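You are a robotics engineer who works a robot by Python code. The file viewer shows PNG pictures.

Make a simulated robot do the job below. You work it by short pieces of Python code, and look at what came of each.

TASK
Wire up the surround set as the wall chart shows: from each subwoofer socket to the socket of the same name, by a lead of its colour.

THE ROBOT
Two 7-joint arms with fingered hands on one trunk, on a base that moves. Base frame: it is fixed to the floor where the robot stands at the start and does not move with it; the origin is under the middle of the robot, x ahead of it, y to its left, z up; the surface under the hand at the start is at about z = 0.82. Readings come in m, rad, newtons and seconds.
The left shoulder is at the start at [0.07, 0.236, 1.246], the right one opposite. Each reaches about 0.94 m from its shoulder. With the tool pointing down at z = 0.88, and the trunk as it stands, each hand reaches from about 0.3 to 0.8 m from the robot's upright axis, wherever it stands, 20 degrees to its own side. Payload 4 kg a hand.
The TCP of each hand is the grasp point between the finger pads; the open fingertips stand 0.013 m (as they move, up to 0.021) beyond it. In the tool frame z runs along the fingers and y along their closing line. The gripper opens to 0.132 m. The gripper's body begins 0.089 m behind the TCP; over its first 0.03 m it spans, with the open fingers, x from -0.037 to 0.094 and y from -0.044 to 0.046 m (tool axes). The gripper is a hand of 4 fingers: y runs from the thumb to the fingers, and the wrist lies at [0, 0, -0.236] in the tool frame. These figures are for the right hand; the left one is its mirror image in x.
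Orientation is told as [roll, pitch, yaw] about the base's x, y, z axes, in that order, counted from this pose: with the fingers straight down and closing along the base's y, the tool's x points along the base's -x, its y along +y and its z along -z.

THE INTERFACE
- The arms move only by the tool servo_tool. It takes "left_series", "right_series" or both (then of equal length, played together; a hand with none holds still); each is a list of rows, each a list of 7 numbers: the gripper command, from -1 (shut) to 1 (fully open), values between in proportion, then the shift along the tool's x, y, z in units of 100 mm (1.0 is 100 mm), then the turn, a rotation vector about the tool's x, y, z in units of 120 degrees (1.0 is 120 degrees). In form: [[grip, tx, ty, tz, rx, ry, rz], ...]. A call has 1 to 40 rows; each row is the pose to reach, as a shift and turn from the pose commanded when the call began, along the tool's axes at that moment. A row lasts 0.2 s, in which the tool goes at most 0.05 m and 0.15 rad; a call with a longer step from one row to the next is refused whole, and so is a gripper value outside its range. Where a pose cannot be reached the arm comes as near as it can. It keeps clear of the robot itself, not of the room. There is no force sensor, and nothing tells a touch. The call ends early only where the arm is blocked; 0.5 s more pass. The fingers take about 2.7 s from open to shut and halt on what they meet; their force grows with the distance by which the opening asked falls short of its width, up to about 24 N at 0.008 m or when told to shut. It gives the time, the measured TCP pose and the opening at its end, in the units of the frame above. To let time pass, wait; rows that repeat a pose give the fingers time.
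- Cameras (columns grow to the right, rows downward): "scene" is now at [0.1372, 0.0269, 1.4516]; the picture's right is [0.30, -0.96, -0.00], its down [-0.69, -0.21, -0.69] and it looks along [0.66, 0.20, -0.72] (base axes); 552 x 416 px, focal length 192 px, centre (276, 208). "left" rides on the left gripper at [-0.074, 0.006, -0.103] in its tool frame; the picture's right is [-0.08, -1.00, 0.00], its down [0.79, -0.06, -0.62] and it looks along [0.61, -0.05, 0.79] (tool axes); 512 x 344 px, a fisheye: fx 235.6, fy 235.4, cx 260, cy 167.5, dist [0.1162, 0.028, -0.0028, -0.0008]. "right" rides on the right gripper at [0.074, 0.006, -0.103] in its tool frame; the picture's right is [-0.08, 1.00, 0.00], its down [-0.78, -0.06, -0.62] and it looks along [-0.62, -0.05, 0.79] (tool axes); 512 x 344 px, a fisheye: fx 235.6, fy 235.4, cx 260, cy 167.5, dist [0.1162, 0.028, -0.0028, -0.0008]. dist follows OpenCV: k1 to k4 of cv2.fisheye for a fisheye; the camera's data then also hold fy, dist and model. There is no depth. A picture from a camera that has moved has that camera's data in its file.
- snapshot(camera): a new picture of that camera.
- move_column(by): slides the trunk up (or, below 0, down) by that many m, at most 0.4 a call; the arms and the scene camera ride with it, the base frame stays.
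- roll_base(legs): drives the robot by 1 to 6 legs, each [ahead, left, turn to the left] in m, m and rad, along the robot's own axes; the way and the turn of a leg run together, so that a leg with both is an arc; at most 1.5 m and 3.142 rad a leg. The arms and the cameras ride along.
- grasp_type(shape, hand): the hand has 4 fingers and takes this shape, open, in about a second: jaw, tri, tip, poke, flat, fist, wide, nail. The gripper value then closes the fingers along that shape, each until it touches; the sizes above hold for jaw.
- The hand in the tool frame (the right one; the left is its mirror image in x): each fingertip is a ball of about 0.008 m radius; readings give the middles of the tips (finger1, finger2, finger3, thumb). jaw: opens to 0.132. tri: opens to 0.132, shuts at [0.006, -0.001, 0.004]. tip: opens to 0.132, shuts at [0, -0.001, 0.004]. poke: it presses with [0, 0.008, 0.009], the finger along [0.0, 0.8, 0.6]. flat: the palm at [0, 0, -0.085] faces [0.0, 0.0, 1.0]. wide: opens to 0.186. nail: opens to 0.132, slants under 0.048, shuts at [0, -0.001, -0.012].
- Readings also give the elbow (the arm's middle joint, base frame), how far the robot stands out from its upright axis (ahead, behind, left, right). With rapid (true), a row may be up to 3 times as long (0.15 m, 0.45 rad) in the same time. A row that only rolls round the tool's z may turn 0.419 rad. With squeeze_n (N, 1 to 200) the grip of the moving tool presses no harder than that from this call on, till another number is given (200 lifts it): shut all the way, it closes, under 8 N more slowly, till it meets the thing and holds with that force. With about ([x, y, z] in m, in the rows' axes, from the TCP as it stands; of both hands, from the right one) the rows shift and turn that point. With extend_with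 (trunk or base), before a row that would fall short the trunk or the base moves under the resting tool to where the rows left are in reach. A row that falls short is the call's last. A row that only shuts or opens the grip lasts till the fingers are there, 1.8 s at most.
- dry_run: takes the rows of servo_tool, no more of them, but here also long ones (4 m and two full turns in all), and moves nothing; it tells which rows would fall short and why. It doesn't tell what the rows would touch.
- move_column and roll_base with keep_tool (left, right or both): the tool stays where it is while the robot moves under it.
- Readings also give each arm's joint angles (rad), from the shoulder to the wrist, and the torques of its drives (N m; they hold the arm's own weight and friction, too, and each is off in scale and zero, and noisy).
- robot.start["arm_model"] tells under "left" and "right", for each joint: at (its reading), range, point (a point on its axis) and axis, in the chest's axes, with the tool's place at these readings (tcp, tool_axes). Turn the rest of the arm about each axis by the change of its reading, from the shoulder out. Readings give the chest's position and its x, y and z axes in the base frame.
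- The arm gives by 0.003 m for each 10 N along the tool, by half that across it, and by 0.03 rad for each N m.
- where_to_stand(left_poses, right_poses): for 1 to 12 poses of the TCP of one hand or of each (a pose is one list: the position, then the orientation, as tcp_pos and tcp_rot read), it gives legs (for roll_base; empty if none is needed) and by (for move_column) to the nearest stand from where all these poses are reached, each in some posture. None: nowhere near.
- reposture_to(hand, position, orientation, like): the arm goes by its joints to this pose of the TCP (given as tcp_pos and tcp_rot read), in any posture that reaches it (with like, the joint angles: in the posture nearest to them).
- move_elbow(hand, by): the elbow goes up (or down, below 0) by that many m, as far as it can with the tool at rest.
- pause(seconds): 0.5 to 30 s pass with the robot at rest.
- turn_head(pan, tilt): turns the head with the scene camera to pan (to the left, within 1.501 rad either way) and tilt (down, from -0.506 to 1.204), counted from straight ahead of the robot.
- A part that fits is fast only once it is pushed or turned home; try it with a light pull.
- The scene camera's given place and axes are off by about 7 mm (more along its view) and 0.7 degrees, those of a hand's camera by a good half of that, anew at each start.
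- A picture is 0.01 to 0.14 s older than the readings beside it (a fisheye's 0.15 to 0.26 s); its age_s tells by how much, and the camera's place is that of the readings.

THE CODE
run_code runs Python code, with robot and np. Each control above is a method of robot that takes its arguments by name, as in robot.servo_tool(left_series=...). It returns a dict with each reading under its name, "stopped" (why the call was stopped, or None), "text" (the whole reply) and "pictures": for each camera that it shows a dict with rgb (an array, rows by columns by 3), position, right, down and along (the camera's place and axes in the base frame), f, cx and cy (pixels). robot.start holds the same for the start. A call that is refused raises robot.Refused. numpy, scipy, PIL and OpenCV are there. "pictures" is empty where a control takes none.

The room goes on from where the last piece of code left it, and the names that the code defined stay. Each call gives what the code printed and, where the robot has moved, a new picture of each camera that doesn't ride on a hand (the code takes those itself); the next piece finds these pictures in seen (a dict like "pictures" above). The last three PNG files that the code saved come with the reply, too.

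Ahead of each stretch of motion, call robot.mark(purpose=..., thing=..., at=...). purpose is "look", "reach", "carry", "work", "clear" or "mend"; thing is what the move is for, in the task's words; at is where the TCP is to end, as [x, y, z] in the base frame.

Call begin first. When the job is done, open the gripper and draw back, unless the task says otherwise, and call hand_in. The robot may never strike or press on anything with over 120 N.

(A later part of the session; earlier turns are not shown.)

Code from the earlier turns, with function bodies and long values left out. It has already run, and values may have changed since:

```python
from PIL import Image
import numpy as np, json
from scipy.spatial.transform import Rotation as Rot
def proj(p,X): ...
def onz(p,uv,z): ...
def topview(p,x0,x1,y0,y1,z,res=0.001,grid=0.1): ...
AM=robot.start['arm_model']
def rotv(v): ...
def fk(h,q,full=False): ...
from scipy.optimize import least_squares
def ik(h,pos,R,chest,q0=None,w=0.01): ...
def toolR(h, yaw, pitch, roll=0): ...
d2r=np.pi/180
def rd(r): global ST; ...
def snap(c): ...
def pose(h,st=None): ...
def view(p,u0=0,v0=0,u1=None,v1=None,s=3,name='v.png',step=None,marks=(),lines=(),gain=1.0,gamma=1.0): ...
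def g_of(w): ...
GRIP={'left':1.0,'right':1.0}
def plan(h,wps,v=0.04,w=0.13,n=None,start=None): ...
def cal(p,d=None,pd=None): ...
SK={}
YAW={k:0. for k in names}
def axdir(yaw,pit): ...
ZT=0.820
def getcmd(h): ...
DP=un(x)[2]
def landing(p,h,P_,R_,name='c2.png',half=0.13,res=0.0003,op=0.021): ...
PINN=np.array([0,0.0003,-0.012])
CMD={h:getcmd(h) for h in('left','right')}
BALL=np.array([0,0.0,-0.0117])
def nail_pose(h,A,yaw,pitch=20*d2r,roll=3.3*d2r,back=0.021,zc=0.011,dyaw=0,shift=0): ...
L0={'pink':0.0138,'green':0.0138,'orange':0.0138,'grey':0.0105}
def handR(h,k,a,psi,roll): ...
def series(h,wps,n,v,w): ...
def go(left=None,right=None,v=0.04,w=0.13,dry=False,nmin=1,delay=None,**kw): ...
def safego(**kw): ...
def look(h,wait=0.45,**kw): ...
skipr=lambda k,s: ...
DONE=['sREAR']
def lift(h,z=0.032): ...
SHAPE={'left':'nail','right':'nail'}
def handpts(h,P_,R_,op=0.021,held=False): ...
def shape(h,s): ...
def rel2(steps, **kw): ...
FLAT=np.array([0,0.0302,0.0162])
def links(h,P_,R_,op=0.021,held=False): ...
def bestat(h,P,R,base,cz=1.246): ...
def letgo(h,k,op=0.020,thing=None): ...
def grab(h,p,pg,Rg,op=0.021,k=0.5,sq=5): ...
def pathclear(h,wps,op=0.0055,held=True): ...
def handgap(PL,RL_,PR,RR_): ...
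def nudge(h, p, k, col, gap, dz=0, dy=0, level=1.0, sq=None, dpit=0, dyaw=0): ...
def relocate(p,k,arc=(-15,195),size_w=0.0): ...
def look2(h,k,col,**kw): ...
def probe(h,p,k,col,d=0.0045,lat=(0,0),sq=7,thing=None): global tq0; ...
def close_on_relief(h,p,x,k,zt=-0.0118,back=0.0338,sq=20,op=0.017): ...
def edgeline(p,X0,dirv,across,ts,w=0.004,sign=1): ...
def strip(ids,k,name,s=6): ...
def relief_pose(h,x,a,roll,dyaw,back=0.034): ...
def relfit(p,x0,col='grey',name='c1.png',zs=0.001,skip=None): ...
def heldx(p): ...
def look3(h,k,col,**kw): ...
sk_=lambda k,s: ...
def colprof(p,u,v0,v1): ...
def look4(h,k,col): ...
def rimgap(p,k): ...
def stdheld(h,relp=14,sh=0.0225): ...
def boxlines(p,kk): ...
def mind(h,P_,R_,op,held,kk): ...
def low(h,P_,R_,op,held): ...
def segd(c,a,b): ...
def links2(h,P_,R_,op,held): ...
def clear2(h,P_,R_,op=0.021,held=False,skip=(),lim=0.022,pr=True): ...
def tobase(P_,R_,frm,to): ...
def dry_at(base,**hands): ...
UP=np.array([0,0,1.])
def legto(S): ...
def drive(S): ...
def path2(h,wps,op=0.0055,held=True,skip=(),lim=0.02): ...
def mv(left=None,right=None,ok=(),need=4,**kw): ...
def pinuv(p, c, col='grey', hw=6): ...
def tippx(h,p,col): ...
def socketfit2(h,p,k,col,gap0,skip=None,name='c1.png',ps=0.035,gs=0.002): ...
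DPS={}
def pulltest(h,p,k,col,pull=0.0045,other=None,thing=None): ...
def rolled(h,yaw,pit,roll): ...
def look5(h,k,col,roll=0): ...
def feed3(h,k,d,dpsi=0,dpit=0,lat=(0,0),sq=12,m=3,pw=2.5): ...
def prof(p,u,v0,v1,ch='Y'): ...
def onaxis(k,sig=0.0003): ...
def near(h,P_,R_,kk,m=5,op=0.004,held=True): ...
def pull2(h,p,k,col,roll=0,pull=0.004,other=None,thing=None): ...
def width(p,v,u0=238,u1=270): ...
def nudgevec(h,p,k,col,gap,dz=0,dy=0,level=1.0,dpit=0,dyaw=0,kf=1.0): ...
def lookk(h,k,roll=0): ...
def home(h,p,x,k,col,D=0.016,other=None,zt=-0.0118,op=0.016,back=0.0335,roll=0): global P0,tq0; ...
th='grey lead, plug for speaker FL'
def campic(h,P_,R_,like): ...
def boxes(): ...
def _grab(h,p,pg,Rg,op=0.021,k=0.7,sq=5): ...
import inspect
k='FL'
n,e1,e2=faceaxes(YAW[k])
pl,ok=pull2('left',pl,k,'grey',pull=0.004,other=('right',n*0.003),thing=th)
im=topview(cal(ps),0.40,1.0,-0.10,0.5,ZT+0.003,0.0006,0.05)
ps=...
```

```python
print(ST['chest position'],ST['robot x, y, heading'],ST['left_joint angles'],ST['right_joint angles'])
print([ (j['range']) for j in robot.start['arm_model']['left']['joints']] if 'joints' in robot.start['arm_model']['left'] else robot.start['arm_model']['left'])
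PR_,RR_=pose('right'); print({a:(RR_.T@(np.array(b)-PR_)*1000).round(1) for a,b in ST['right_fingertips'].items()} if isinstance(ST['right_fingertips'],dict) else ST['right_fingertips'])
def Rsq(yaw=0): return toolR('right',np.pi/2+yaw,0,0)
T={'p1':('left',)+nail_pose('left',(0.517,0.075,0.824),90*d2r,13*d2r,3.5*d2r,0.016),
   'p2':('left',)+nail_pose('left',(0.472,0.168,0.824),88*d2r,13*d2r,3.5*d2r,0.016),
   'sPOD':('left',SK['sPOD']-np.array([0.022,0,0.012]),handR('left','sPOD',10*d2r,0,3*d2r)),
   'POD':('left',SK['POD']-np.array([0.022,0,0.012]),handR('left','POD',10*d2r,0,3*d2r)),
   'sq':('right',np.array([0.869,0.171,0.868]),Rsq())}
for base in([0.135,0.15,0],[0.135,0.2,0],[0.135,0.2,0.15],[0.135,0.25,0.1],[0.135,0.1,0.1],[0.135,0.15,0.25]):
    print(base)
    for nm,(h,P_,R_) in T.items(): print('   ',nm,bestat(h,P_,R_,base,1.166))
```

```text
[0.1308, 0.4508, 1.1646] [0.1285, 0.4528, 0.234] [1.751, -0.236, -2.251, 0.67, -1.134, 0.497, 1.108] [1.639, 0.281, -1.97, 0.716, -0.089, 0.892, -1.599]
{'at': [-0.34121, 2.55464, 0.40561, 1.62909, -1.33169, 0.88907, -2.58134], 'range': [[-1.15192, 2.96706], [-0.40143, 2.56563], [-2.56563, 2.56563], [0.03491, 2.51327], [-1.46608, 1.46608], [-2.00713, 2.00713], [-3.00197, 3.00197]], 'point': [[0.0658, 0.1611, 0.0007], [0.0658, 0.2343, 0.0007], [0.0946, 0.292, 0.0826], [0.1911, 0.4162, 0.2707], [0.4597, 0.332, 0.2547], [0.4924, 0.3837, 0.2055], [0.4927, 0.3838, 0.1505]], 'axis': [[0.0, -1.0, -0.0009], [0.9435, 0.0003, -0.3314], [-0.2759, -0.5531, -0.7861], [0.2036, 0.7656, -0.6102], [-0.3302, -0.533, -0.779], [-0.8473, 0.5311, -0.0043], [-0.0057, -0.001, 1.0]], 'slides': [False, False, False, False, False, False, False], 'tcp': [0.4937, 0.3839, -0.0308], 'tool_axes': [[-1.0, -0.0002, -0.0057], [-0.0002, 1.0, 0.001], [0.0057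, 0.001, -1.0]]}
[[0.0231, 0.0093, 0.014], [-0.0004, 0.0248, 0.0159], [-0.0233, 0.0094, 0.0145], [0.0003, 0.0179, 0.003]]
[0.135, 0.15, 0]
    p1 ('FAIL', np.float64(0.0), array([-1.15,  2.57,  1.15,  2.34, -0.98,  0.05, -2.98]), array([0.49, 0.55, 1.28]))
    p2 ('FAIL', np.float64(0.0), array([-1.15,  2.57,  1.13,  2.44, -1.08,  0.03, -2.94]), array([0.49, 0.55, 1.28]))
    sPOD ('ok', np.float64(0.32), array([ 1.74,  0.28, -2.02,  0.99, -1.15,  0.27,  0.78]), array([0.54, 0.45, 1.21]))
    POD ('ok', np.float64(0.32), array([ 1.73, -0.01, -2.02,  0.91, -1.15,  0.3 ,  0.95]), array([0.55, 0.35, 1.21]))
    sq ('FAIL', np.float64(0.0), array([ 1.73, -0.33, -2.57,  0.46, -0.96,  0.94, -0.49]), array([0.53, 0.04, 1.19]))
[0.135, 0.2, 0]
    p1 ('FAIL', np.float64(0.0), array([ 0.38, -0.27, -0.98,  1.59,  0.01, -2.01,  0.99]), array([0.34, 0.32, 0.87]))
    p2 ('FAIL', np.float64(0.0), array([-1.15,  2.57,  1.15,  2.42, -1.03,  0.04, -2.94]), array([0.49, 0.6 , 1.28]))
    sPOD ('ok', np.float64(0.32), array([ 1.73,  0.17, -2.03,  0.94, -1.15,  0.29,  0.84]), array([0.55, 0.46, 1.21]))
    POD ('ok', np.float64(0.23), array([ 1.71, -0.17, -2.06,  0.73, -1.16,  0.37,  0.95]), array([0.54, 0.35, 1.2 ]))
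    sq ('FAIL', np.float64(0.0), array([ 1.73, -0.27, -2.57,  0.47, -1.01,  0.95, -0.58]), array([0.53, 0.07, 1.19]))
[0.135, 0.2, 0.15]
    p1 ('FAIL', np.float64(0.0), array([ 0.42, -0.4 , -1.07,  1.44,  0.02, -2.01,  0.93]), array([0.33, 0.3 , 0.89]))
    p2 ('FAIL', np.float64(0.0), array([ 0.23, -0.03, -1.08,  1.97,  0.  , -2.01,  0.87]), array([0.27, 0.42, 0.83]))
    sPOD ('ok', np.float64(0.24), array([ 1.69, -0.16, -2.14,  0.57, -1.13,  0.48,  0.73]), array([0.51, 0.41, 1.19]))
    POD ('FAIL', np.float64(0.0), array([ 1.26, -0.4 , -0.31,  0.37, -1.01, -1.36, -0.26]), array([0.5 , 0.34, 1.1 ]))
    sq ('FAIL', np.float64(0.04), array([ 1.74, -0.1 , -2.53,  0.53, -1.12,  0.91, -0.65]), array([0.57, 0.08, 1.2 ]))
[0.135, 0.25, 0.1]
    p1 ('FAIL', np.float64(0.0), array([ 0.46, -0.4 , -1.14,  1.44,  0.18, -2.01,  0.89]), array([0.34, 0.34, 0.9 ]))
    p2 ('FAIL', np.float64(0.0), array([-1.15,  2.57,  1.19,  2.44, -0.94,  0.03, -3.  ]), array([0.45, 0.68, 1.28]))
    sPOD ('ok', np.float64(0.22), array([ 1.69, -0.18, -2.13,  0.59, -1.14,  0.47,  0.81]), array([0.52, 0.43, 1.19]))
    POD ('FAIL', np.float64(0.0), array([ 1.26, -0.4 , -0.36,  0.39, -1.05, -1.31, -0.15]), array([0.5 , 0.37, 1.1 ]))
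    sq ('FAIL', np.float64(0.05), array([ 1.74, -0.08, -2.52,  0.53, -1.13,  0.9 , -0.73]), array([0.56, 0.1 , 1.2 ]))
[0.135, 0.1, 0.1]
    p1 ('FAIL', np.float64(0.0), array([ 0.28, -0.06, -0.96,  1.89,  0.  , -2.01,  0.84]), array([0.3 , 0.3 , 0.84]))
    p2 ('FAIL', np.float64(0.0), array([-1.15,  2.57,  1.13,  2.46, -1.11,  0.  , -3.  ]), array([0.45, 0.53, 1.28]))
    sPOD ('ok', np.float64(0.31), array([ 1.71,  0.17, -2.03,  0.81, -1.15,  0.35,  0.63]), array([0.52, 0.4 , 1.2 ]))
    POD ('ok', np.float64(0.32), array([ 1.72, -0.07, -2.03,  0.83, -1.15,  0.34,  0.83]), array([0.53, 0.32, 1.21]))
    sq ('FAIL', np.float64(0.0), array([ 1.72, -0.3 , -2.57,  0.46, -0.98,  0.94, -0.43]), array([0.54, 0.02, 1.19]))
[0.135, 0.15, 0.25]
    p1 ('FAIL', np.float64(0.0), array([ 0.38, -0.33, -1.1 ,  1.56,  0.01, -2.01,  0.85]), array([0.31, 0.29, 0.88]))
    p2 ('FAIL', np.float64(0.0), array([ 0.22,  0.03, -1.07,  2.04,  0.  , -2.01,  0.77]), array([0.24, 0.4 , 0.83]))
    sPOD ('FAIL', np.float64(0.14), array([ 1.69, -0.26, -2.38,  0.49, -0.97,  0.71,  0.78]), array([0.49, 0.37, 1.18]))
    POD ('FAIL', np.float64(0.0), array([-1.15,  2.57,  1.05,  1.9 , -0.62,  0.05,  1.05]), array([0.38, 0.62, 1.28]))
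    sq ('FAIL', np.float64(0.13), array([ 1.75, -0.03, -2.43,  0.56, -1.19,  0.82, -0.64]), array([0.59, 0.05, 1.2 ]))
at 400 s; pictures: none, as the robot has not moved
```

```python
def best2(h,P,R,base,cz,seeds=None,N=10):
    B=rotv([0,0,base[2]]); c=np.array([base[0],base[1],cz])+B@np.array([0.002,-0.002,0]); rg=np.array(AM[h]['range']); rs=np.random.RandomState(1); out=[]
    S=seeds or ([[1.7,0.3,-2.0,1.0,-1.1,0.3,q7] for q7 in(-2.5,-0.8,0.8,2.5)]+[[1.5,0.9,-1.6,1.7,-0.8,0.1,q7] for q7 in(-2.5,-0.8,0.8,2.5)])
    for q0 in S:
        q,e,er=ik(h,B.T@(P-c),B.T@R,np.zeros(3),q0); marg=np.min(np.minimum(q-rg[:,0],rg[:,1]-q)); out.append((bool(e+er*0.3>0.002),-round(float(marg),2),round(float(e+er*0.3),3),q.round(2).tolist()))
    out.sort(key=lambda a:(a[0],a[2] if a[0] else a[1])); b=out[0]; pts=fk(h,b[3],True)[2]
    return ('FAIL %.3f'%b[2] if b[0] else 'ok'),-b[1],b[3],(B@pts[3]+c).round(2).tolist()
for base,cz in(([0.135,0.15,0],1.166),([0.135,0.15,0],1.246),([0.135,0.05,0],1.2),([0.135,0.15,-0.2],1.2),([0.135,0.25,0.4],1.166)):
    print(base,cz)
    for nm,(h,P_,R_) in T.items(): print('   ',nm,best2(h,P_,R_,base,cz))
```

```text
[0.135, 0.15, 0] 1.166
    p1 ('ok', 0.06, [1.94, -0.34, -2.04, 1.68, -1.18, 0.33, -2.76], [0.5, 0.24, 1.27])
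    p2 ('ok', 0.25, [2.0, -0.15, -2.06, 2.08, -1.11, 0.19, -2.61], [0.52, 0.3, 1.3])
    sPOD ('ok', 0.33, [1.74, 0.28, -2.03, 1.0, -1.14, 0.28, 0.79], [0.54, 0.45, 1.21])
    POD ('ok', 0.33, [1.74, -0.01, -2.03, 0.91, -1.14, 0.31, 0.95], [0.55, 0.35, 1.21])
    sq ('FAIL 0.026', 0.0, [1.29, -0.4, -0.13, 0.33, 0.55, -1.62, 3.0], [0.52, 0.05, 1.11])
[0.135, 0.15, 0] 1.246
    p1 ('ok', 0.04, [1.7, -0.36, -2.1, 1.55, -1.23, 0.15, -2.82], [0.52, 0.23, 1.27])
    p2 ('ok', 0.22, [1.76, -0.18, -2.15, 1.96, -1.16, 0.0, -2.67], [0.54, 0.29, 1.29])
    sPOD ('ok', 0.36, [1.55, 0.26, -1.92, 0.88, -1.11, 0.15, 0.69], [0.55, 0.44, 1.23])
    POD ('ok', 0.35, [1.55, -0.04, -1.96, 0.78, -1.12, 0.16, 0.84], [0.55, 0.34, 1.23])
    sq ('FAIL 0.036', 0.0, [1.21, -0.4, -0.06, 0.26, 0.53, -1.44, 3.0], [0.51, 0.05, 1.16])
[0.135, 0.05, 0] 1.2
    p1 ('ok', 0.27, [1.91, -0.13, -2.16, 1.94, -1.11, 0.15, -2.73], [0.53, 0.21, 1.3])
    p2 ('ok', 0.25, [1.92, 0.08, -2.2, 2.27, -1.12, -0.03, -2.68], [0.54, 0.28, 1.3])
    sPOD ('ok', 0.34, [1.66, 0.45, -1.98, 0.97, -1.13, 0.23, 0.59], [0.53, 0.41, 1.22])
    POD ('ok', 0.35, [1.68, 0.24, -1.98, 1.08, -1.12, 0.18, 0.84], [0.55, 0.34, 1.23])
    sq ('FAIL 0.098', 0.0, [1.71, -0.4, -2.57, 0.53, -0.75, 0.87, -0.22], [0.52, -0.04, 1.22])
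[0.135, 0.15, -0.2] 1.2
    p1 ('ok', 0.24, [1.88, -0.16, -2.13, 1.81, -1.14, 0.23, -2.61], [0.55, 0.22, 1.29])
    p2 ('ok', 0.33, [1.9, 0.0, -2.15, 2.19, -1.12, 0.06, -2.47], [0.57, 0.27, 1.3])
    sPOD ('ok', 0.34, [1.71, 0.65, -1.99, 1.27, -1.13, 0.11, 0.86], [0.57, 0.49, 1.23])
    POD ('ok', 0.35, [1.71, 0.34, -2.0, 1.22, -1.12, 0.13, 1.07], [0.59, 0.38, 1.24])
    sq ('FAIL 0.114', 0.0, [1.76, -0.4, -2.57, 0.66, -0.61, 0.84, -0.25], [0.49, -0.01, 1.23])
[0.135, 0.25, 0.4] 1.166
    p1 ('FAIL 0.128', 0.0, [0.4, -0.4, -1.39, 1.57, 0.28, -2.01, 0.74], [0.29, 0.39, 0.89])
    p2 ('FAIL 0.096', 0.0, [1.64, -0.4, -1.71, 1.72, -1.47, -0.02, -3.0], [0.45, 0.46, 1.18])
    sPOD ('FAIL 0.078', 0.0, [1.25, -0.4, -0.54, 0.43, -1.12, -1.09, -0.21], [0.45, 0.47, 1.09])
    POD ('FAIL 0.143', 0.0, [1.53, -0.4, -1.61, 0.8, -1.13, -0.09, 0.72], [0.45, 0.46, 1.15])
    sq ('ok', 0.22, [1.88, 0.57, -2.23, 1.11, -1.25, 0.45, -0.64], [0.63, 0.02, 1.24])
at 400 s; pictures: none, as the robot has not moved
```

```python
TR={'p1':nail_pose('right',(0.517,0.164,0.824),82*d2r,14*d2r,3.5*d2r,0.021),
   'p2':nail_pose('right',(0.474,0.170,0.824),84*d2r,14*d2r,3.5*d2r,0.021),
   'mid':(np.array([0.6,0.27,0.93]),toolR('right',35*d2r,14*d2r,0)),
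   'sPOD':(SK['sPOD']-np.array([0.022,0,0.012]),handR('right','sPOD',12*d2r,0,3*d2r)),
   'POD':(SK['POD']-np.array([0.022,0,0.012]),handR('right','POD',12*d2r,0,3*d2r)),
   'sq':(np.array([0.869,0.171,0.868]),Rsq())}
cur=ST['robot x, y, heading']
for base,cz in((cur,1.166),(cur,1.246),([0.135,0.42,0.25],1.2),([0.135,0.38,0.3],1.2)):
    print(base,cz)
    for nm,(P_,R_) in TR.items(): print('   ',nm,best2('right',P_,R_,base,cz))
sv=SHAPE['right']; SHAPE['right']='nail'
for kk in('sPOD','POD'):
  for a in(8,14):
    for ro in(0,3):
      for gp,op_,hd in((0.012,0.017,True),(0.005,0.017,True),(0.005,0.023,False),(-0.002,0.004,True)):
        Rn=handR('right',kk,a*d2r,0,ro*d2r); Pn=SK[kk]-axdir(YAW[kk],0)*(gp+(0.033 if gp<0 else 0.021))-Rn@np.array([0,0,-0.0047 if gp>0 else -0.0117])
        print(kk,a,ro,gp,op_,end=' '); clear2('right',Pn,Rn,op_,hd,lim=0.012)
SHAPE['right']=sv
```

```text
[0.1285, 0.4528, 0.234] 1.166
    p1 ('ok', 0.19, [0.42, 1.83, -0.77, 2.33, -1.0, 0.14, -0.59], [0.32, -0.1, 1.24])
    p2 ('ok', 0.07, [0.68, 1.87, -1.05, 2.44, -1.01, 0.09, -0.61], [0.29, -0.1, 1.23])
    mid ('ok', 0.11, [2.29, 1.19, -2.14, 2.41, -1.29, 0.08, 0.8], [0.45, -0.04, 1.25])
    sPOD ('ok', 0.32, [1.79, 0.66, -2.01, 1.34, -1.15, 0.11, 0.93], [0.57, 0.12, 1.22])
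    POD ('ok', 0.29, [1.83, 1.0, -2.01, 1.44, -1.18, 0.07, 0.74], [0.52, 0.02, 1.21])
    sq ('ok', 0.19, [1.83, 0.58, -2.28, 0.83, -1.28, 0.54, -1.08], [0.58, 0.14, 1.23])
[0.1285, 0.4528, 0.234] 1.246
    p1 ('ok', 0.31, [0.89, 1.66, -1.4, 2.2, -0.97, -0.04, -0.72], [0.33, -0.1, 1.25])
    p2 ('ok', 0.2, [0.88, 1.72, -1.47, 2.31, -0.92, -0.09, -0.74], [0.32, -0.11, 1.26])
    mid ('ok', 0.15, [1.91, 1.23, -2.01, 2.37, -1.22, -0.17, 0.72], [0.46, -0.04, 1.28])
    sPOD ('ok', 0.38, [1.58, 0.66, -1.9, 1.26, -1.09, -0.02, 0.86], [0.58, 0.12, 1.24])
    POD ('ok', 0.37, [1.56, 1.0, -1.84, 1.37, -1.1, -0.04, 0.67], [0.52, 0.02, 1.24])
    sq ('ok', 0.25, [1.63, 0.57, -2.16, 0.73, -1.22, 0.44, -1.11], [0.59, 0.15, 1.25])
[0.135, 0.42, 0.25] 1.2
    p1 ('ok', 0.17, [0.65, 1.7, -1.04, 2.35, -1.05, -0.01, -0.54], [0.35, -0.13, 1.22])
    p2 ('ok', 0.05, [0.82, 1.75, -1.26, 2.46, -1.02, -0.07, -0.56], [0.33, -0.14, 1.23])
    mid ('ok', 0.09, [2.13, 1.12, -2.09, 2.43, -1.24, -0.04, 0.91], [0.49, -0.05, 1.28])
    sPOD ('ok', 0.34, [1.71, 0.63, -1.97, 1.34, -1.13, 0.04, 0.98], [0.59, 0.1, 1.23])
    POD ('ok', 0.32, [1.73, 0.99, -1.95, 1.49, -1.15, -0.01, 0.8], [0.54, -0.01, 1.22])
    sq ('ok', 0.22, [1.77, 0.61, -2.2, 0.92, -1.25, 0.44, -0.99], [0.59, 0.11, 1.24])
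[0.135, 0.38, 0.3] 1.2
    p1 ('ok', 0.1, [0.8, 1.66, -1.17, 2.41, -1.07, -0.07, -0.42], [0.38, -0.16, 1.21])
    p2 ('FAIL 0.006', 0.0, [1.02, 1.7, -1.44, 2.51, -1.06, -0.13, -0.43], [0.36, -0.16, 1.21])
    mid ('ok', 0.07, [2.13, 1.04, -2.09, 2.44, -1.22, -0.05, 1.05], [0.52, -0.05, 1.29])
    sPOD ('ok', 0.34, [1.72, 0.62, -1.98, 1.36, -1.13, 0.03, 1.06], [0.61, 0.09, 1.23])
    POD ('ok', 0.31, [1.74, 1.0, -1.96, 1.55, -1.16, -0.03, 0.9], [0.55, -0.03, 1.22])
    sq ('ok', 0.23, [1.79, 0.64, -2.19, 1.02, -1.24, 0.4, -0.89], [0.6, 0.08, 1.25])
sPOD 8 0 0.012 0.017 clear plug sREAR f3 -4 | sBASS f3 2 | plug sBASS f2D 8 | plug sDC thD 8
sPOD 8 0 0.005 0.017 clear sBASS f3 -5 | plug sREAR f3 -4 | plug sBASS f2D 6 | plug sDC thD 6
sPOD 8 0 0.005 0.023 clear plug sREAR f1 -7 | sBASS f3 -4 | plug sBASS f2D 4 | plug sDC thD 4
sPOD 8 0 -0.002 0.004 clear plug sREAR f3 -4 | sBASS f3 -1 | plug sDC thD 8 | plug sBASS f2D 9
sPOD 8 3 0.012 0.017 clear plug sREAR f3 -2 | sBASS f3 2 | plug sDC thD 6 | plug sBASS f2D 10
sPOD 8 3 0.005 0.017 clear sBASS f3 -5 | plug sREAR f3 -2 | plug sDC thD 4 | plug sBASS f2D 8
sPOD 8 3 0.005 0.023 clear sBASS f3 -4 | plug sREAR f1 -2 | plug sDC thD 2 | plug sBASS f2D 6
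sPOD 8 3 -0.002 0.004 clear plug sREAR f3 -5 | sBASS f3 -1 | plug sDC thD 7 | plug sBASS f2D 10
sPOD 14 0 0.012 0.017 clear plug sREAR f3 -4 | sBASS f3 3 | plug sBASS f2D 8 | plug sDC thD 8
sPOD 14 0 0.005 0.017 clear plug sREAR f3 -4 | sBASS f3 -4 | plug sBASS f2D 6 | plug sDC thD 6
sPOD 14 0 0.005 0.023 clear plug sREAR f1 -9 | sBASS f3 -2 | plug sDC thD 4 | plug sBASS f2D 5
sPOD 14 0 -0.002 0.004 clear plug sREAR f3 -4 | sBASS f3 -1 | plug sDC thD 8 | plug sBASS f2DP3 10
sPOD 14 3 0.012 0.017 clear plug sREAR f3 -1 | sBASS f3 3 | plug sDC thD 6 | plug sBASS f2D 10
sPOD 14 3 0.005 0.017 clear sBASS f3 -4 | plug sREAR f1 -1 | plug sDC thD 4 | plug sBASS f2D 8
sPOD 14 3 0.005 0.023 clear plug sREAR f1 -4 | sBASS f3 -2 | plug sDC thD 2 | plug sBASS f2D 7
sPOD 14 3 -0.002 0.004 clear plug sREAR f3 -4 | sBASS f3 -1 | plug sDC thD 8 | plug sBASS f2D 10
POD 8 0 0.012 0.017 clear plug sDC f3 -1
POD 8 0 0.005 0.017 clear plug sDC f3 -3 | POD f3PK3 11
POD 8 0 0.005 0.023 clear plug sDC f3 -4
POD 8 0 -0.002 0.004 clear plug sDC f3 -1 | POD f3PK3 10
POD 8 3 0.012 0.017 clear plug sDC f3 1
POD 8 3 0.005 0.017 clear plug sDC f3 -1 | POD f3P 9
POD 8 3 0.005 0.023 clear plug sDC f3 1
POD 8 3 -0.002 0.004 clear plug sDC f3 -2 | POD f3PK3 10
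POD 14 0 0.012 0.017 clear plug sDC f3 0
POD 14 0 0.005 0.017 clear plug sDC f3 -2
POD 14 0 0.005 0.023 clear plug sDC f3 -2
POD 14 0 -0.002 0.004 clear plug sDC f3 -2 | DC cam 11
POD 14 3 0.012 0.017 clear plug sDC f3 2
POD 14 3 0.005 0.017 clear plug sDC f3 0
POD 14 3 0.005 0.023 clear plug sDC f3 3
POD 14 3 -0.002 0.004 clear plug sDC f3 -2 | DC cam 11
at 400 s; pictures: none, as the robot has not moved
```

```python
P_,R_=CMD['left']; robot.mark(purpose='clear',thing=th,at=[float(a) for a in pose('left')[0]+np.array([0,0,0.075])])
u=np.clip((pose('left')[0]-P_)@n,-0.002,0.004)*n
rel2({'left':[(g_of(0.016),u*0.6),(g_of(0.016),u*0.3),(g_of(0.016),-n*0.002+UP*0.012)],'right':[(GRIP['right'],UP*0.004),(GRIP['right'],UP*0.010),(GRIP['right'],UP*0.018)]},squeeze_n=20)
r=rd(robot.move_column(by=0.075)); print(r['stopped'],r['chest position'])
for h in('left','right'): CMD[h]=getcmd(h); print(h,CMD[h][0].round(3))
pl=lookk('left','FL'); view(pl,s=2,name='v.png',gamma=0.75)
```

```text
left 3 rows; err mm [ 0.9  0.7 -1.8] open 0.0167 stopped None
right 3 rows; err mm [-0.2  1.5  2.2] open 0.0001 stopped None
None [0.1323, 0.4524, 1.2406]
left cmd [0.8141 0.6021 0.9392] [-0.0114  0.1744 -2.818 ] res 0.0011 meas [0.8163, 0.6013, 0.9378] [-0.015, 0.177, -2.82] 1.2
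left [0.814 0.602 0.939]
right cmd [0.9138 0.6412 1.0849] [-1.1173e+00 -1.9000e-03  3.1102e+00] res 0.0008 meas [0.9142, 0.6408, 1.0838] [-1.116, -0.003, 3.108] 1.2
right [0.914 0.641 1.085]
pic 259 ring [252.9 127.7] n 57 others ['sFRONT', 'RL'] pd [-3.4  0.9  0.2 -0.1  2.2  0.8] dist 211.5 by size 213.2
at 404 s; pictures: scene, v.png
```

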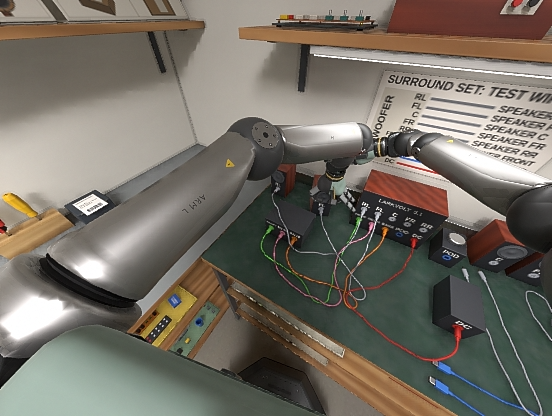

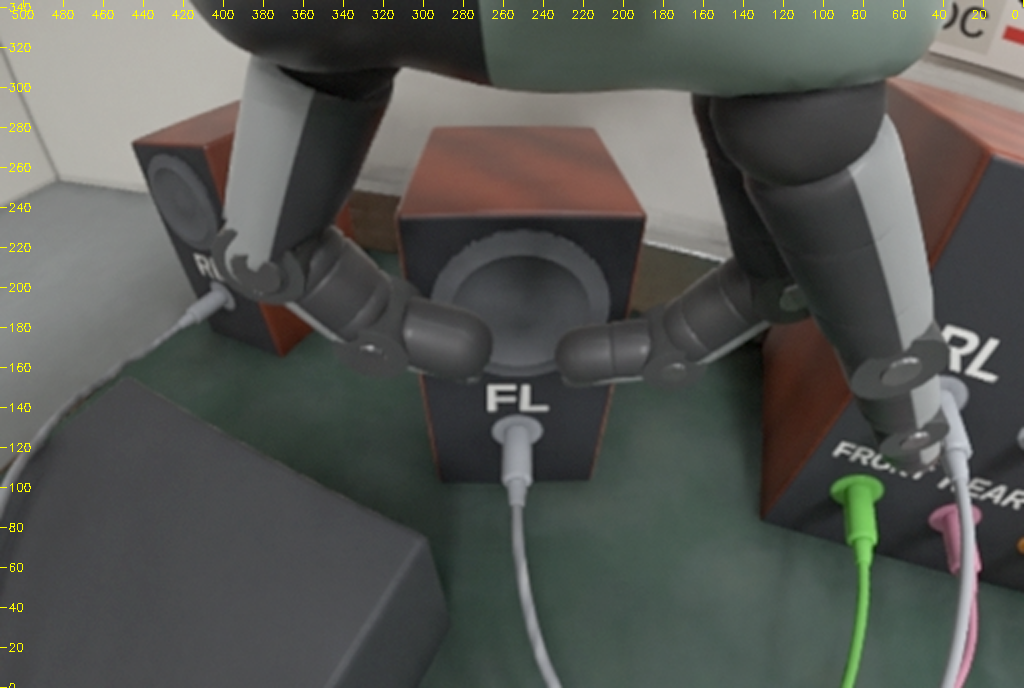

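```python
thb='blue lead, plug for the subwoofer POD socket'
PL,RL_=CMD['left']; PR,RR_=CMD['right']
Rh=toolR('right',90*d2r,16*d2r,3.5*d2r); Ph=np.array([0.515,0.125,0.945])
from scipy.spatial.transform import Slerp
def mixR(A,B,f): return Slerp([0,1],Rot.from_matrix(np.array([A,B])))([f]).as_matrix()[0]
wl=[(PL+np.array([-0.04,0.0,0.04]),RL_),(np.array([0.62,0.68,1.04]),toolR('left',15*d2r,12*d2r,0))]
wr=[(np.array([0.83,0.47,1.09]),mixR(RR_,Rh,0.25)),(np.array([0.64,0.22,1.03]),mixR(RR_,Rh,0.7)),(Ph,Rh)]
path2('left',wl,0.016,False); path2('right',wr,0.005,True); r=go(left=wl,right=wr,dry=True)
```

```text
left path {'sBASS': (13, 'f3', [0.813, 0.602, 0.941])}
right path {}
19 rows; every row is in reach
left
  least gap between hands 0.022
at 404 s; pictures: scene
```

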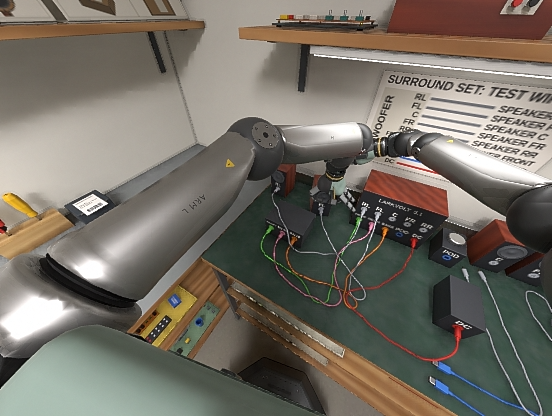

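```python
robot.mark(purpose='reach',thing=thb,at=[float(a) for a in Ph])
r=mv(left=wl,right=wr)
shape('right','nail')
p=look('right',keep=False); view(p,s=2,name='v.png',gamma=0.8); print(ST['right_joint angles'])
```

```text
left path {'sBASS': (13, 'f3', [0.813, 0.602, 0.941])}
right path {}
19 rows; every row is in reach
left
  least gap between hands 0.022
left 19 rows; err mm [0.3 0.3 0.1] mrad [7. 2. 1.] open 0.0167 tq [25.02, -0.19, 8.07, -4.14, 0.18, -0.04, -0.08] stopped None
right 19 rows; err mm [-2.3  1.5 -0.3] mrad [ 0.  0. -1.] open 0.0001 tq [4.64, -0.98, 9.23, 1.21, 0.0, 0.59, 0.29] stopped None
right nail open 0.1322 t 410.1
pic 260 pd [ 0.1  0.5  0.1 -0.2  0.9  0.9] {'DC': [-0.1, 0.4], 'sBASS': [0.1, -0.1], 'sC': [0.1, 0.0], 'sDC': [-0.1, -0.2], 'sFL': [0.2, 0.1], 'sFR': [-0.0, 0.0], 'sFRONT': [0.2, -0.0], 'sPOD': [-0.0, -0.2], 'sREAR': [0.2, -0.0], 'sRR': [-0.1, -0.1]}
[1.55, 1.789, -1.52, 2.292, -1.443, 0.269, -0.806]
at 410 s; pictures: scene, v.png
```

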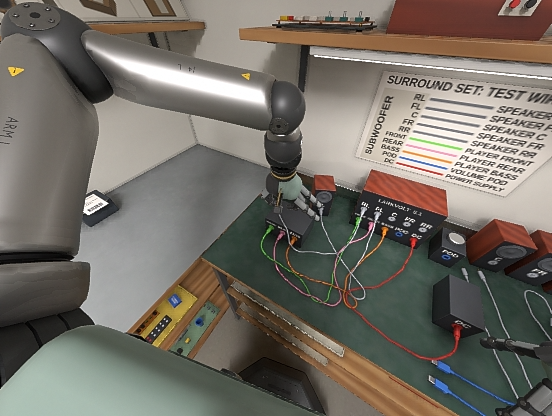

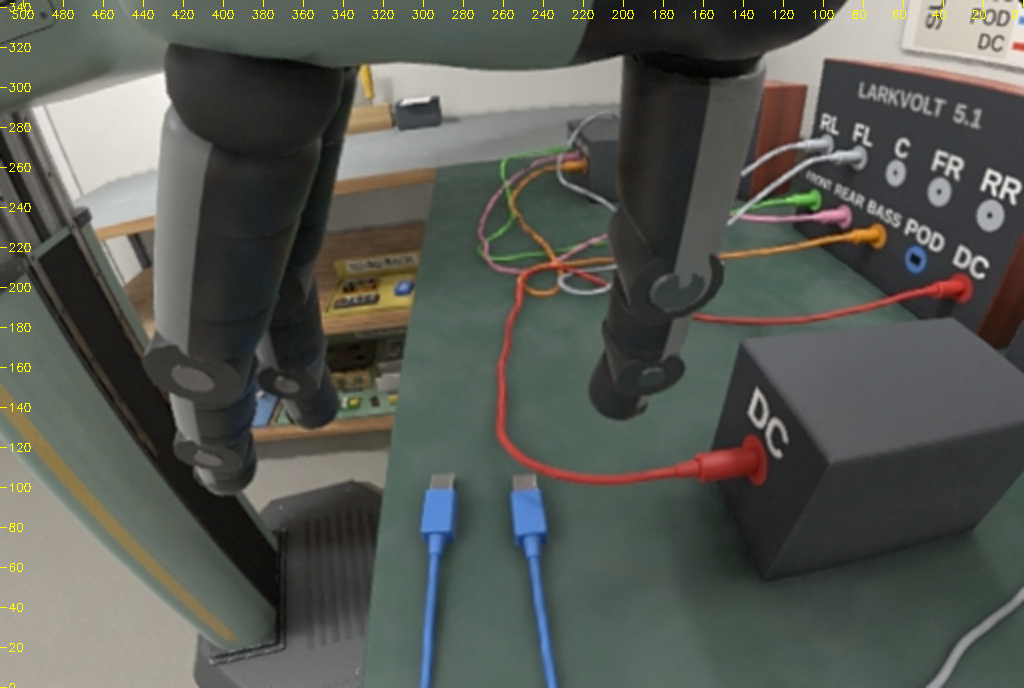

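```python
pA=p; a=view(p,225,55,315,120,11,'c1.png',step=5,gamma=0.85)
im=topview(cal(p),0.45,0.63,0.10,0.22,ZT+0.008,0.0002,0.01); Image.fromarray(im).save('v.png')
# red lead triangulation
ps=snap('scene')
def redmask(p_):
    A=p_['rgb'].astype(float); return np.clip((A[...,0]-np.maximum(A[...,1],A[...,2])-25)/50,0,1)
from scipy.ndimage import map_coordinates,gaussian_filter
M=redmask(p); Ms=gaussian_filter(redmask(ps),0.6); q=cal(p); qs=cal(ps)
for u in(175,185,195,205,215,225,235,245,253):
    col=M[95:125,u]; v=(col*np.arange(95,125)).sum()/col.sum()
    zs=np.arange(0.822,0.88,0.001); X=np.array([onz(q,(u,v),z) for z in zs]).reshape(-1,3); U=proj(qs,X); s=map_coordinates(Ms,[U[:,1],U[:,0]],order=1)
    j=(s**2*np.arange(len(s))).sum()/max((s**2).sum(),1e-9); print(u,round(v,1),X[int(round(j))].round(4),s.max().round(2))
```

```text
175 107.7 [0.5798 0.1445 0.865 ] 0.95
185 106.2 [0.5712 0.1452 0.864 ] 0.95
195 104.5 [0.5629 0.1465 0.862 ] 0.91
205 103.6 [0.5547 0.1486 0.86  ] 0.94
215 103.7 [0.5469 0.1526 0.857 ] 0.91
225 105.0 [0.5389 0.1578 0.854 ] 0.92
235 107.3 [0.531  0.1659 0.849 ] 0.92
245 111.3 [0.5225 0.1749 0.846 ] 0.93
253 116.3 [0.5155 0.187  0.841 ] 0.89
at 410 s; pictures: c1.png, v.png
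```

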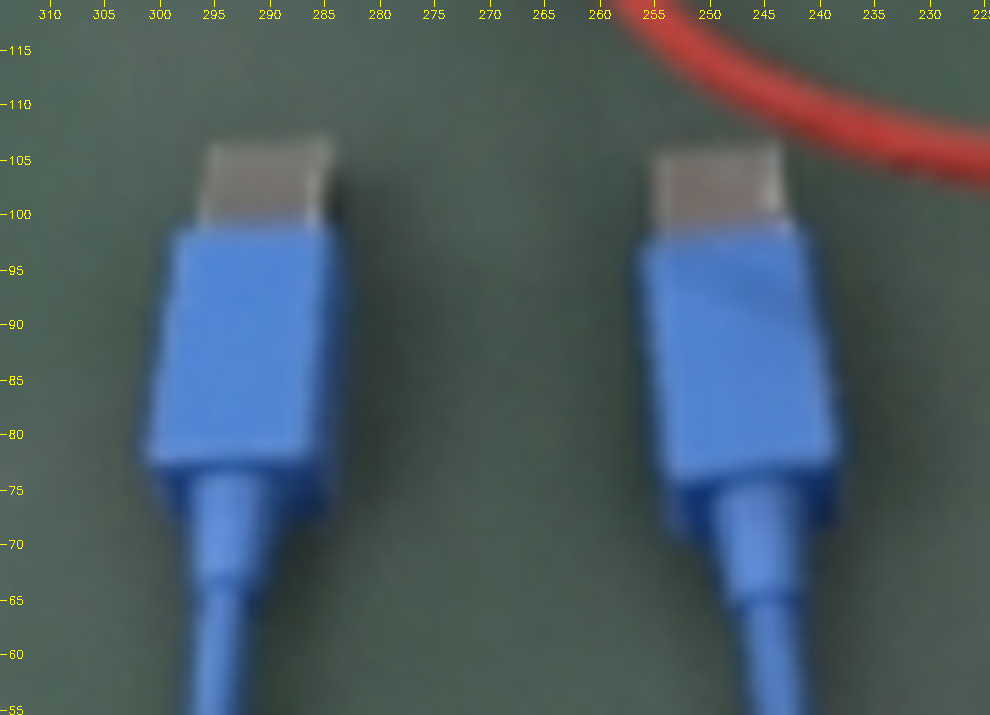

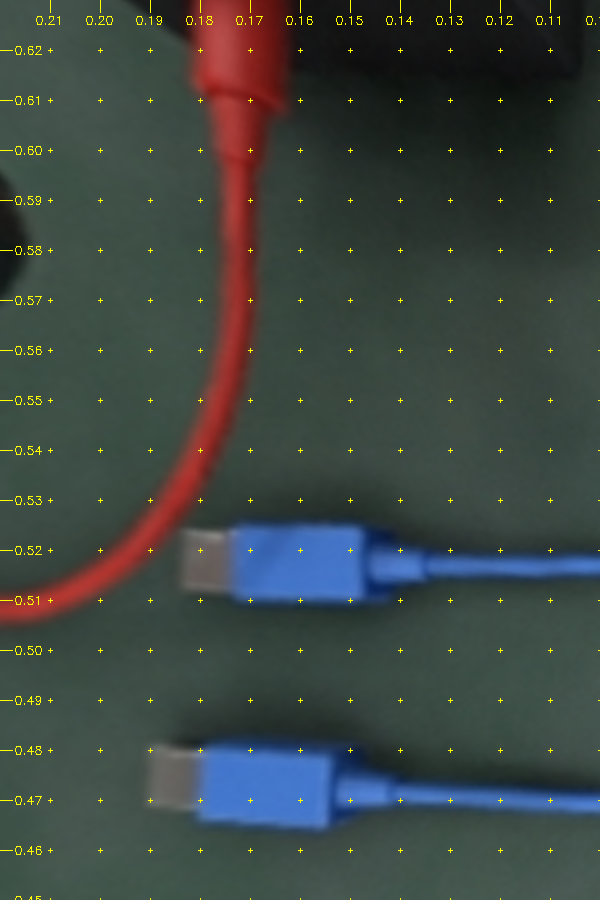

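```python
UD=dict(L=0.026,W=0.015,H=0.008,l=0.012,w=0.012,h=0.0045)
def uR(x): return rotv([0,0,x[3]])@rotv([0,-x[4],0])@rotv([x[5],0,0])
def uedges(D=None,rear=True):
    D=D or UD; L,W,H,l,w,h=D['L'],D['W']/2,D['H']/2,D['l'],D['w']/2,D['h']/2; E={}
    E['bl']=((-L+0.001,W,H),(-0.001,W,H)); E['br']=((-L+0.001,-W,H),(-0.001,-W,H)); E['bf']=((0,-W+0.001,H),(0,W-0.001,H))
    E['sl']=((0.003,w,h),(l-0.001,w,h)); E['sr']=((0.003,-w,h),(l-0.001,-w,h)); E['sf']=((l,-w+0.001,h),(l,w-0.001,h))
    if rear: E['bb']=((-L,-W+0.001,H),(-L,W-0.001,H))
    return {k_:np.array(v) for k_,v in E.items()}
def uoutline(q,x,D=None):
    D=D or UD; L,W,H,l,w,h=D['L'],D['W']/2,D['H']/2,D['l'],D['w']/2,D['h']/2; R_=uR(x)
    ls=[[(-L,W,H),(0,W,H),(0,-W,H),(-L,-W,H),(-L,W,H),(-L,W,-H),(-L,-W,-H),(-L,-W,H)],[(0,w,h),(l,w,h),(l,-w,h),(0,-w,h)]]
    return [proj(q,x[:3]+np.array(a)@R_.T) for a in ls]
def ufit(p,x0,prior,D=None,use=None,ranges=None,wds=(2.5,1.5,1.0),freeD=(),name='c1.png',verbose=True):
    q=cal(p); I=np.sqrt(p['rgb'].astype(float)); x=np.array(x0,float); D=dict(D or UD); dv=np.array([D[a] for a in freeD])
    for wd in wds:
        obs=[]; R_=uR(x)
        for nm,(a,b) in uedges(D).items():
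            if use and nm not in use: continue
            t0,t1=(ranges or {}).get(nm,(0,1)); m=max(3,int(np.linalg.norm(b-a)*(t1-t0)/0.0009))
            for t in np.linspace(t0,t1,m):
                X=x[:3]+R_@(a+(b-a)*t); U=proj(q,np.array([X,X+R_@(b-a)*0.05])); tg=U[1]-U[0]; tg/=np.linalg.norm(tg); nr=np.array([-tg[1],tg[0]])
                s=np.arange(-wd-1,wd+1.01,0.25); C=np.mean([np.stack([map_coordinates(I[...,c],[U[0,1]+s*nr[1]+o*tg[1],U[0,0]+s*nr[0]+o*tg[0]],order=1) for c in range(3)],1) for o in(-0.6,0,0.6)],0)
                g=np.linalg.norm(C[6:]-C[:-6],axis=1); ss=s[3:-3]; j=np.argmax(g*np.exp(-(ss/(2*wd))**2))
                if j in(0,len(g)-1) or g[j]<0.8: continue
                w_=np.clip(g-0.6*g[j],0,None)*(abs(ss-ss[j])<1.3); obs.append((nm,t,U[0]+nr*(w_*ss).sum()/w_.sum(),nr))
        def res(v):
            D2=dict(D); D2.update(zip(freeD,v[6:])); E=uedges(D2); R2=uR(v); X=np.array([v[:3]+R2@(E[nm][0]+(E[nm][1]-E[nm][0])*t) for nm,t,_,_ in obs])
            return ((proj(q,X)-np.array([o[2] for o in obs]))*np.array([o[3] for o in obs])).sum(1)
        s=least_squares(lambda v:np.r_[res(v)/0.25,prior(v)],np.r_[x,dv],x_scale=[1e-3]*3+[0.03]*3+[1e-3]*len(dv),loss='soft_l1'); x=s.x[:6]; dv=s.x[6:]; D.update(zip(freeD,dv))
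    r_=res(s.x)
    if verbose: print('ufit',x[:3].round(4),(x[3:]/d2r).round(1),'n',len(obs),'rms %.2f'%np.sqrt(np.mean(r_**2)),{a:round(D[a]*1000,1) for a in freeD})
    if name:
        c=proj(q,x[:3]-uR(x)[:,0]*0.008)[0]; box=(c[0]-26,c[1]-36,c[0]+26,c[1]+36)
        Image.fromarray(np.concatenate([view(p,*box,10,None,gamma=0.75,step=5),view(p,*box,10,None,gamma=0.75,step=5,lines=uoutline(q,x,D),marks=[o[2] for o in obs[::3]])],1)).save(name)
    return x,D
tabp=lambda v:np.array([(v[2]-ZT-0.004)/0.0003,v[4]/0.02,v[5]/0.01])
x1,D1=ufit(p,[0.5175,0.1735,0.824,90*d2r,0,0],tabp,freeD=('L','W','l','w'),name='c1.png')
x2,D2=ufit(p,[0.4735,0.180,0.824,87*d2r,0,0],tabp,freeD=('L','W','l','w'),name='c2.png')
```

```text
ufit [0.5177 0.1736 0.824 ] [89.  -0.2 -0.2] n 107 rms 0.19 {'L': np.float64(26.0), 'W': np.float64(15.1), 'l': np.float64(11.4), 'w': np.float64(12.6)}
ufit [0.4736 0.1803 0.824 ] [85.8 -0.3 -0.3] n 107 rms 0.13 {'L': np.float64(26.2), 'W': np.float64(15.0), 'l': np.float64(11.6), 'w': np.float64(12.6)}
at 410 s; pictures: c1.png, c2.png
```

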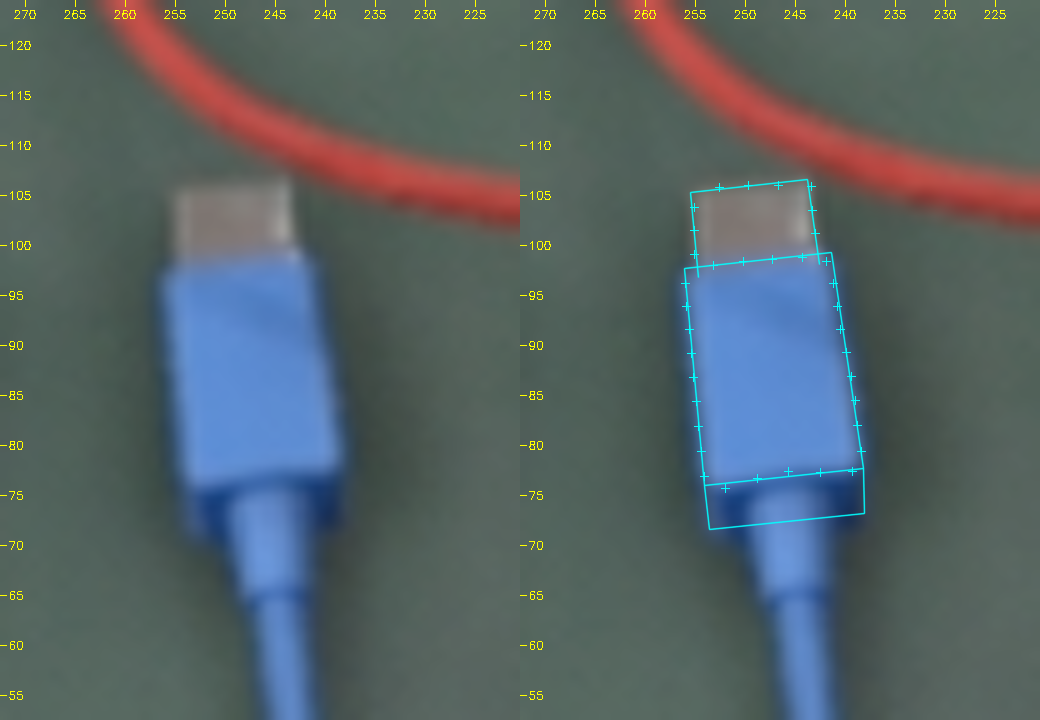

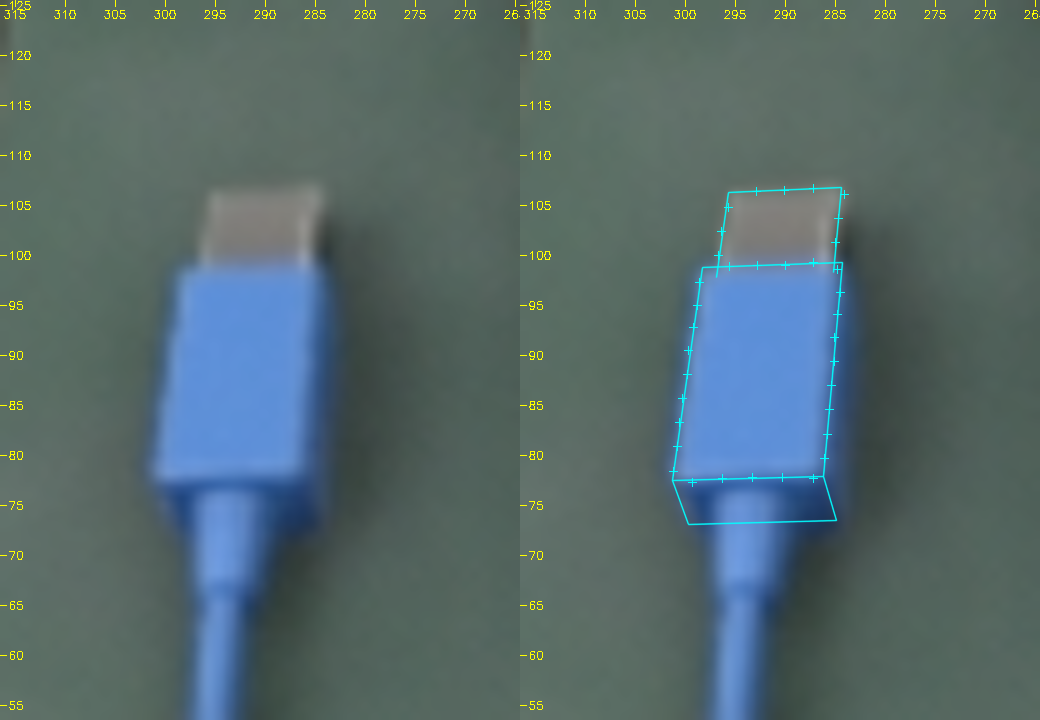

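```python
UD.update(l=0.0116,w=0.0124)
RED=np.array([[0.593,0.1448,0.8645],[0.5798,0.1445,0.865],[0.5712,0.1452,0.864],[0.5629,0.1465,0.862],[0.5547,0.1486,0.86],[0.5469,0.1526,0.857],[0.5389,0.1578,0.854],[0.531,0.1659,0.849],[0.5225,0.1749,0.846],[0.5155,0.187,0.841],[0.511,0.205,0.833],[0.509,0.23,0.826]])
def leadgap(h,P_,R_,op,PL_=RED):
    return min((round((min(segd(c,a,b) for a,b in zip(PL_[:-1],PL_[1:]))-r-0.0025)*1000,1),nm) for nm,(c,r) in links2(h,P_,R_,op,False).items())
for pit in(14,18,22,26):
    pg,Rg=nail_pose('right',x1[:3],x1[3],pit*d2r,2.5*d2r,0.021,0.0099,1*d2r)
    print(pit,pg.round(4),leadgap('right',pg,Rg,0.025),leadgap('right',pg+np.array([0,-0.028,0.022]),Rg,0.025)); clear2('right',pg,Rg,0.025); print(best2('right',pg,Rg,ST['robot x, y, heading'],1.24))
pg,Rg=nail_pose('right',x1[:3],x1[3],18*d2r,2.5*d2r,0.021,0.0099,1*d2r)
landing(p,'right',pg,Rg,op=0.025)
```

```text
14 [0.5172 0.1555 0.8183] (np.float64(-12.1), 'thP') (np.float64(12.3), 'thD')
clear plug DC thP -12 | table th 0
('ok', 0.31, [0.91, 1.62, -1.38, 2.2, -1.03, -0.04, -0.81], [0.34, -0.1, 1.24])
18 [0.5172 0.1563 0.8185] (np.float64(-10.1), 'thP') (np.float64(12.9), 'thD')
clear plug DC thP -9 | table f1 -1
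('ok', 0.33, [0.91, 1.65, -1.41, 2.18, -0.96, 0.04, -0.87], [0.34, -0.1, 1.24])
22 [0.5172 0.1571 0.8188] (np.float64(-7.7), 'thP') (np.float64(13.5), 'thD')
clear plug DC thP -7 | table f1 -3
('ok', 0.36, [0.92, 1.68, -1.45, 2.15, -0.89, 0.11, -0.92], [0.33, -0.1, 1.25])
26 [0.5172 0.1579 0.8191] (np.float64(-5.2), 'thP') (np.float64(14.1), 'thD')
clear plug DC thP -4 | table f1 -4
('ok', 0.39, [0.91, 1.7, -1.48, 2.12, -0.82, 0.19, -0.96], [0.32, -0.1, 1.25])
bottoms mm: th -0.3  thD 6.8  thP 29.6  f2 1.5  f2D 9.8  f2P 34.8  f1 -1.1  f1D 9.5  f3 13.1  f3D 23.7  f3P 48.6  f3K 83.2  cam 53.4  
at 410 s; pictures: c2.png
```

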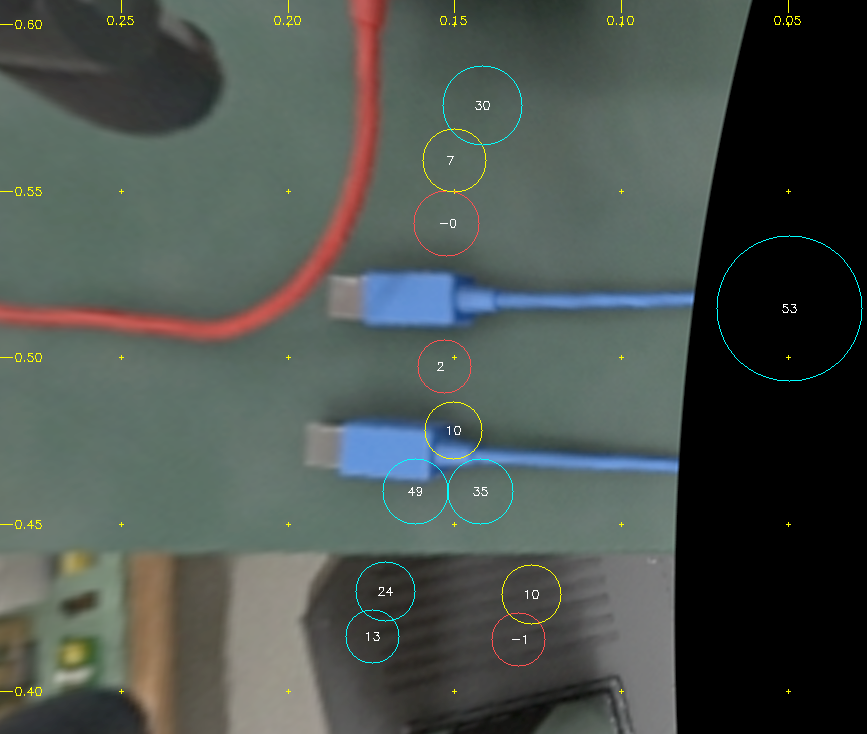

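```python
pg,Rg=nail_pose('right',x1[:3],x1[3],20*d2r,2*d2r,0.0215,0.0099,0)
ph=pg+np.array([0,-0.028,0.020])
wr=[(np.array([0.516,0.119,0.895]),Rg,g_of(0.025)),(ph,Rg)]
robot.mark(purpose='reach',thing=thb,at=[float(a) for a in pg])
print(leadgap('right',wr[0][0],Rg,0.08),leadgap('right',ph,Rg,0.025))
r=mv(right=wr,nmin=11,squeeze_n=20,ok=('table',))
p=look('right',keep=False); x1b,_=ufit(p,x1,tabp,name='c1.png'); view(p,s=2,name='v.png',gamma=0.8); print(ST['right_joint angles'],ST['right_fingertips'])
```

```text
(np.float64(39.6), 'th') (np.float64(14.7), 'thD')
right path {'DC': (-16, 'thP', [0.517, 0.128, 0.84]), 'plug DC': (10, 'th', [0.517, 0.125, 0.85])}
Traceback (most recent call last):
  File "code277", line 6, in <module>
    r=mv(right=wr,nmin=11,squeeze_n=20,ok=('table',))
  File "code189", line 19, in mv
    if bad: raise RuntimeError('too close %s'%bad)
            ^^^^^^^^^^^^^^^^^^^^^^^^^^^^^^^^^^^^^^
RuntimeError: too close {'DC': (-16, 'thP', [0.517, 0.128, 0.84])}
at 410 s; pictures: none, as the robot has not moved
```

```python
def rowcheck(h,wps,nmin=1,v=0.04,w=0.13,leads=(),held=False,lim=0.02):
    n_=max(plan(h,wps,v,w,start=CMD[h]),nmin); rows=series(h,wps,n_,v,w); op=ST[h+'_opening']; res={}
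    for j,row in enumerate(rows):
        tg=(row[0]+1)*0.066
        if j>0 and not held: op=op+np.clip(tg-op,-0.009,0.009)
        P_=CMD[h][0]+CMD[h][1]@np.array(row[1:4])/10; R_=CMD[h][1]@rotv(np.array(row[4:])*2*np.pi/3)
        out=clear2(h,P_,R_,max(op,0.004),held,(),lim,False)+[(lambda a:(a[0],'lead%d'%i,a[1]))(leadgap(h,P_,R_,op,L_)) for i,L_ in enumerate(leads)]
        for d,kk,nm in out:
            if d<res.get(kk,(99,))[0]: res[kk]=(float(d),nm,j)
    print(h,n_,'rows',res); return res
res=rowcheck('right',wr,13,leads=[RED])
if min(v[0] for a,v in res.items() if a!='table')>=5:
    r=safego(right=wr,nmin=13,squeeze_n=20)
    p=look('right',keep=False); x1b,_=ufit(p,x1,tabp,name='c1.png'); view(p,s=2,name='v.png',gamma=0.8); print(ST['right_joint angles'],ST['right_fingertips'])
```

```text
right 13 rows {'lead0': (14.7, 'thD', 11), 'DC': (15.0, 'thP', 7), 'plug DC': (16.0, 'thD', 11)}
13 rows; every row is in reach
right
right 13 rows; err mm [-2.6  1.4 -0.2] mrad [-4. -0. -2.] open 0.025 tq [5.15, 4.07, 9.02, 2.91, 0.06, 0.63, 0.3] stopped None
pic 262 pd [-0.1  0.  -0.2 -0.5  0.5  0.6] {'sC': [-0.0, -0.0], 'sFL': [0.1, 0.0], 'sFR': [-0.1, -0.0], 'sRL': [0.3, 0.0]}
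ufit [0.5172 0.173  0.8258] [89.1  0.8 -0.8] n 107 rms 0.20 {}
[1.232, 1.761, -1.658, 2.176, -1.009, 0.119, -0.946] [[0.0227, 0.1029, -0.0131], [-0.0005, 0.0193, -0.0109], [-0.0231, 0.1026, -0.0117], [-0.0001, -0.0227, -0.0139]]
at 413 s; pictures: scene, c1.png, v.png
```

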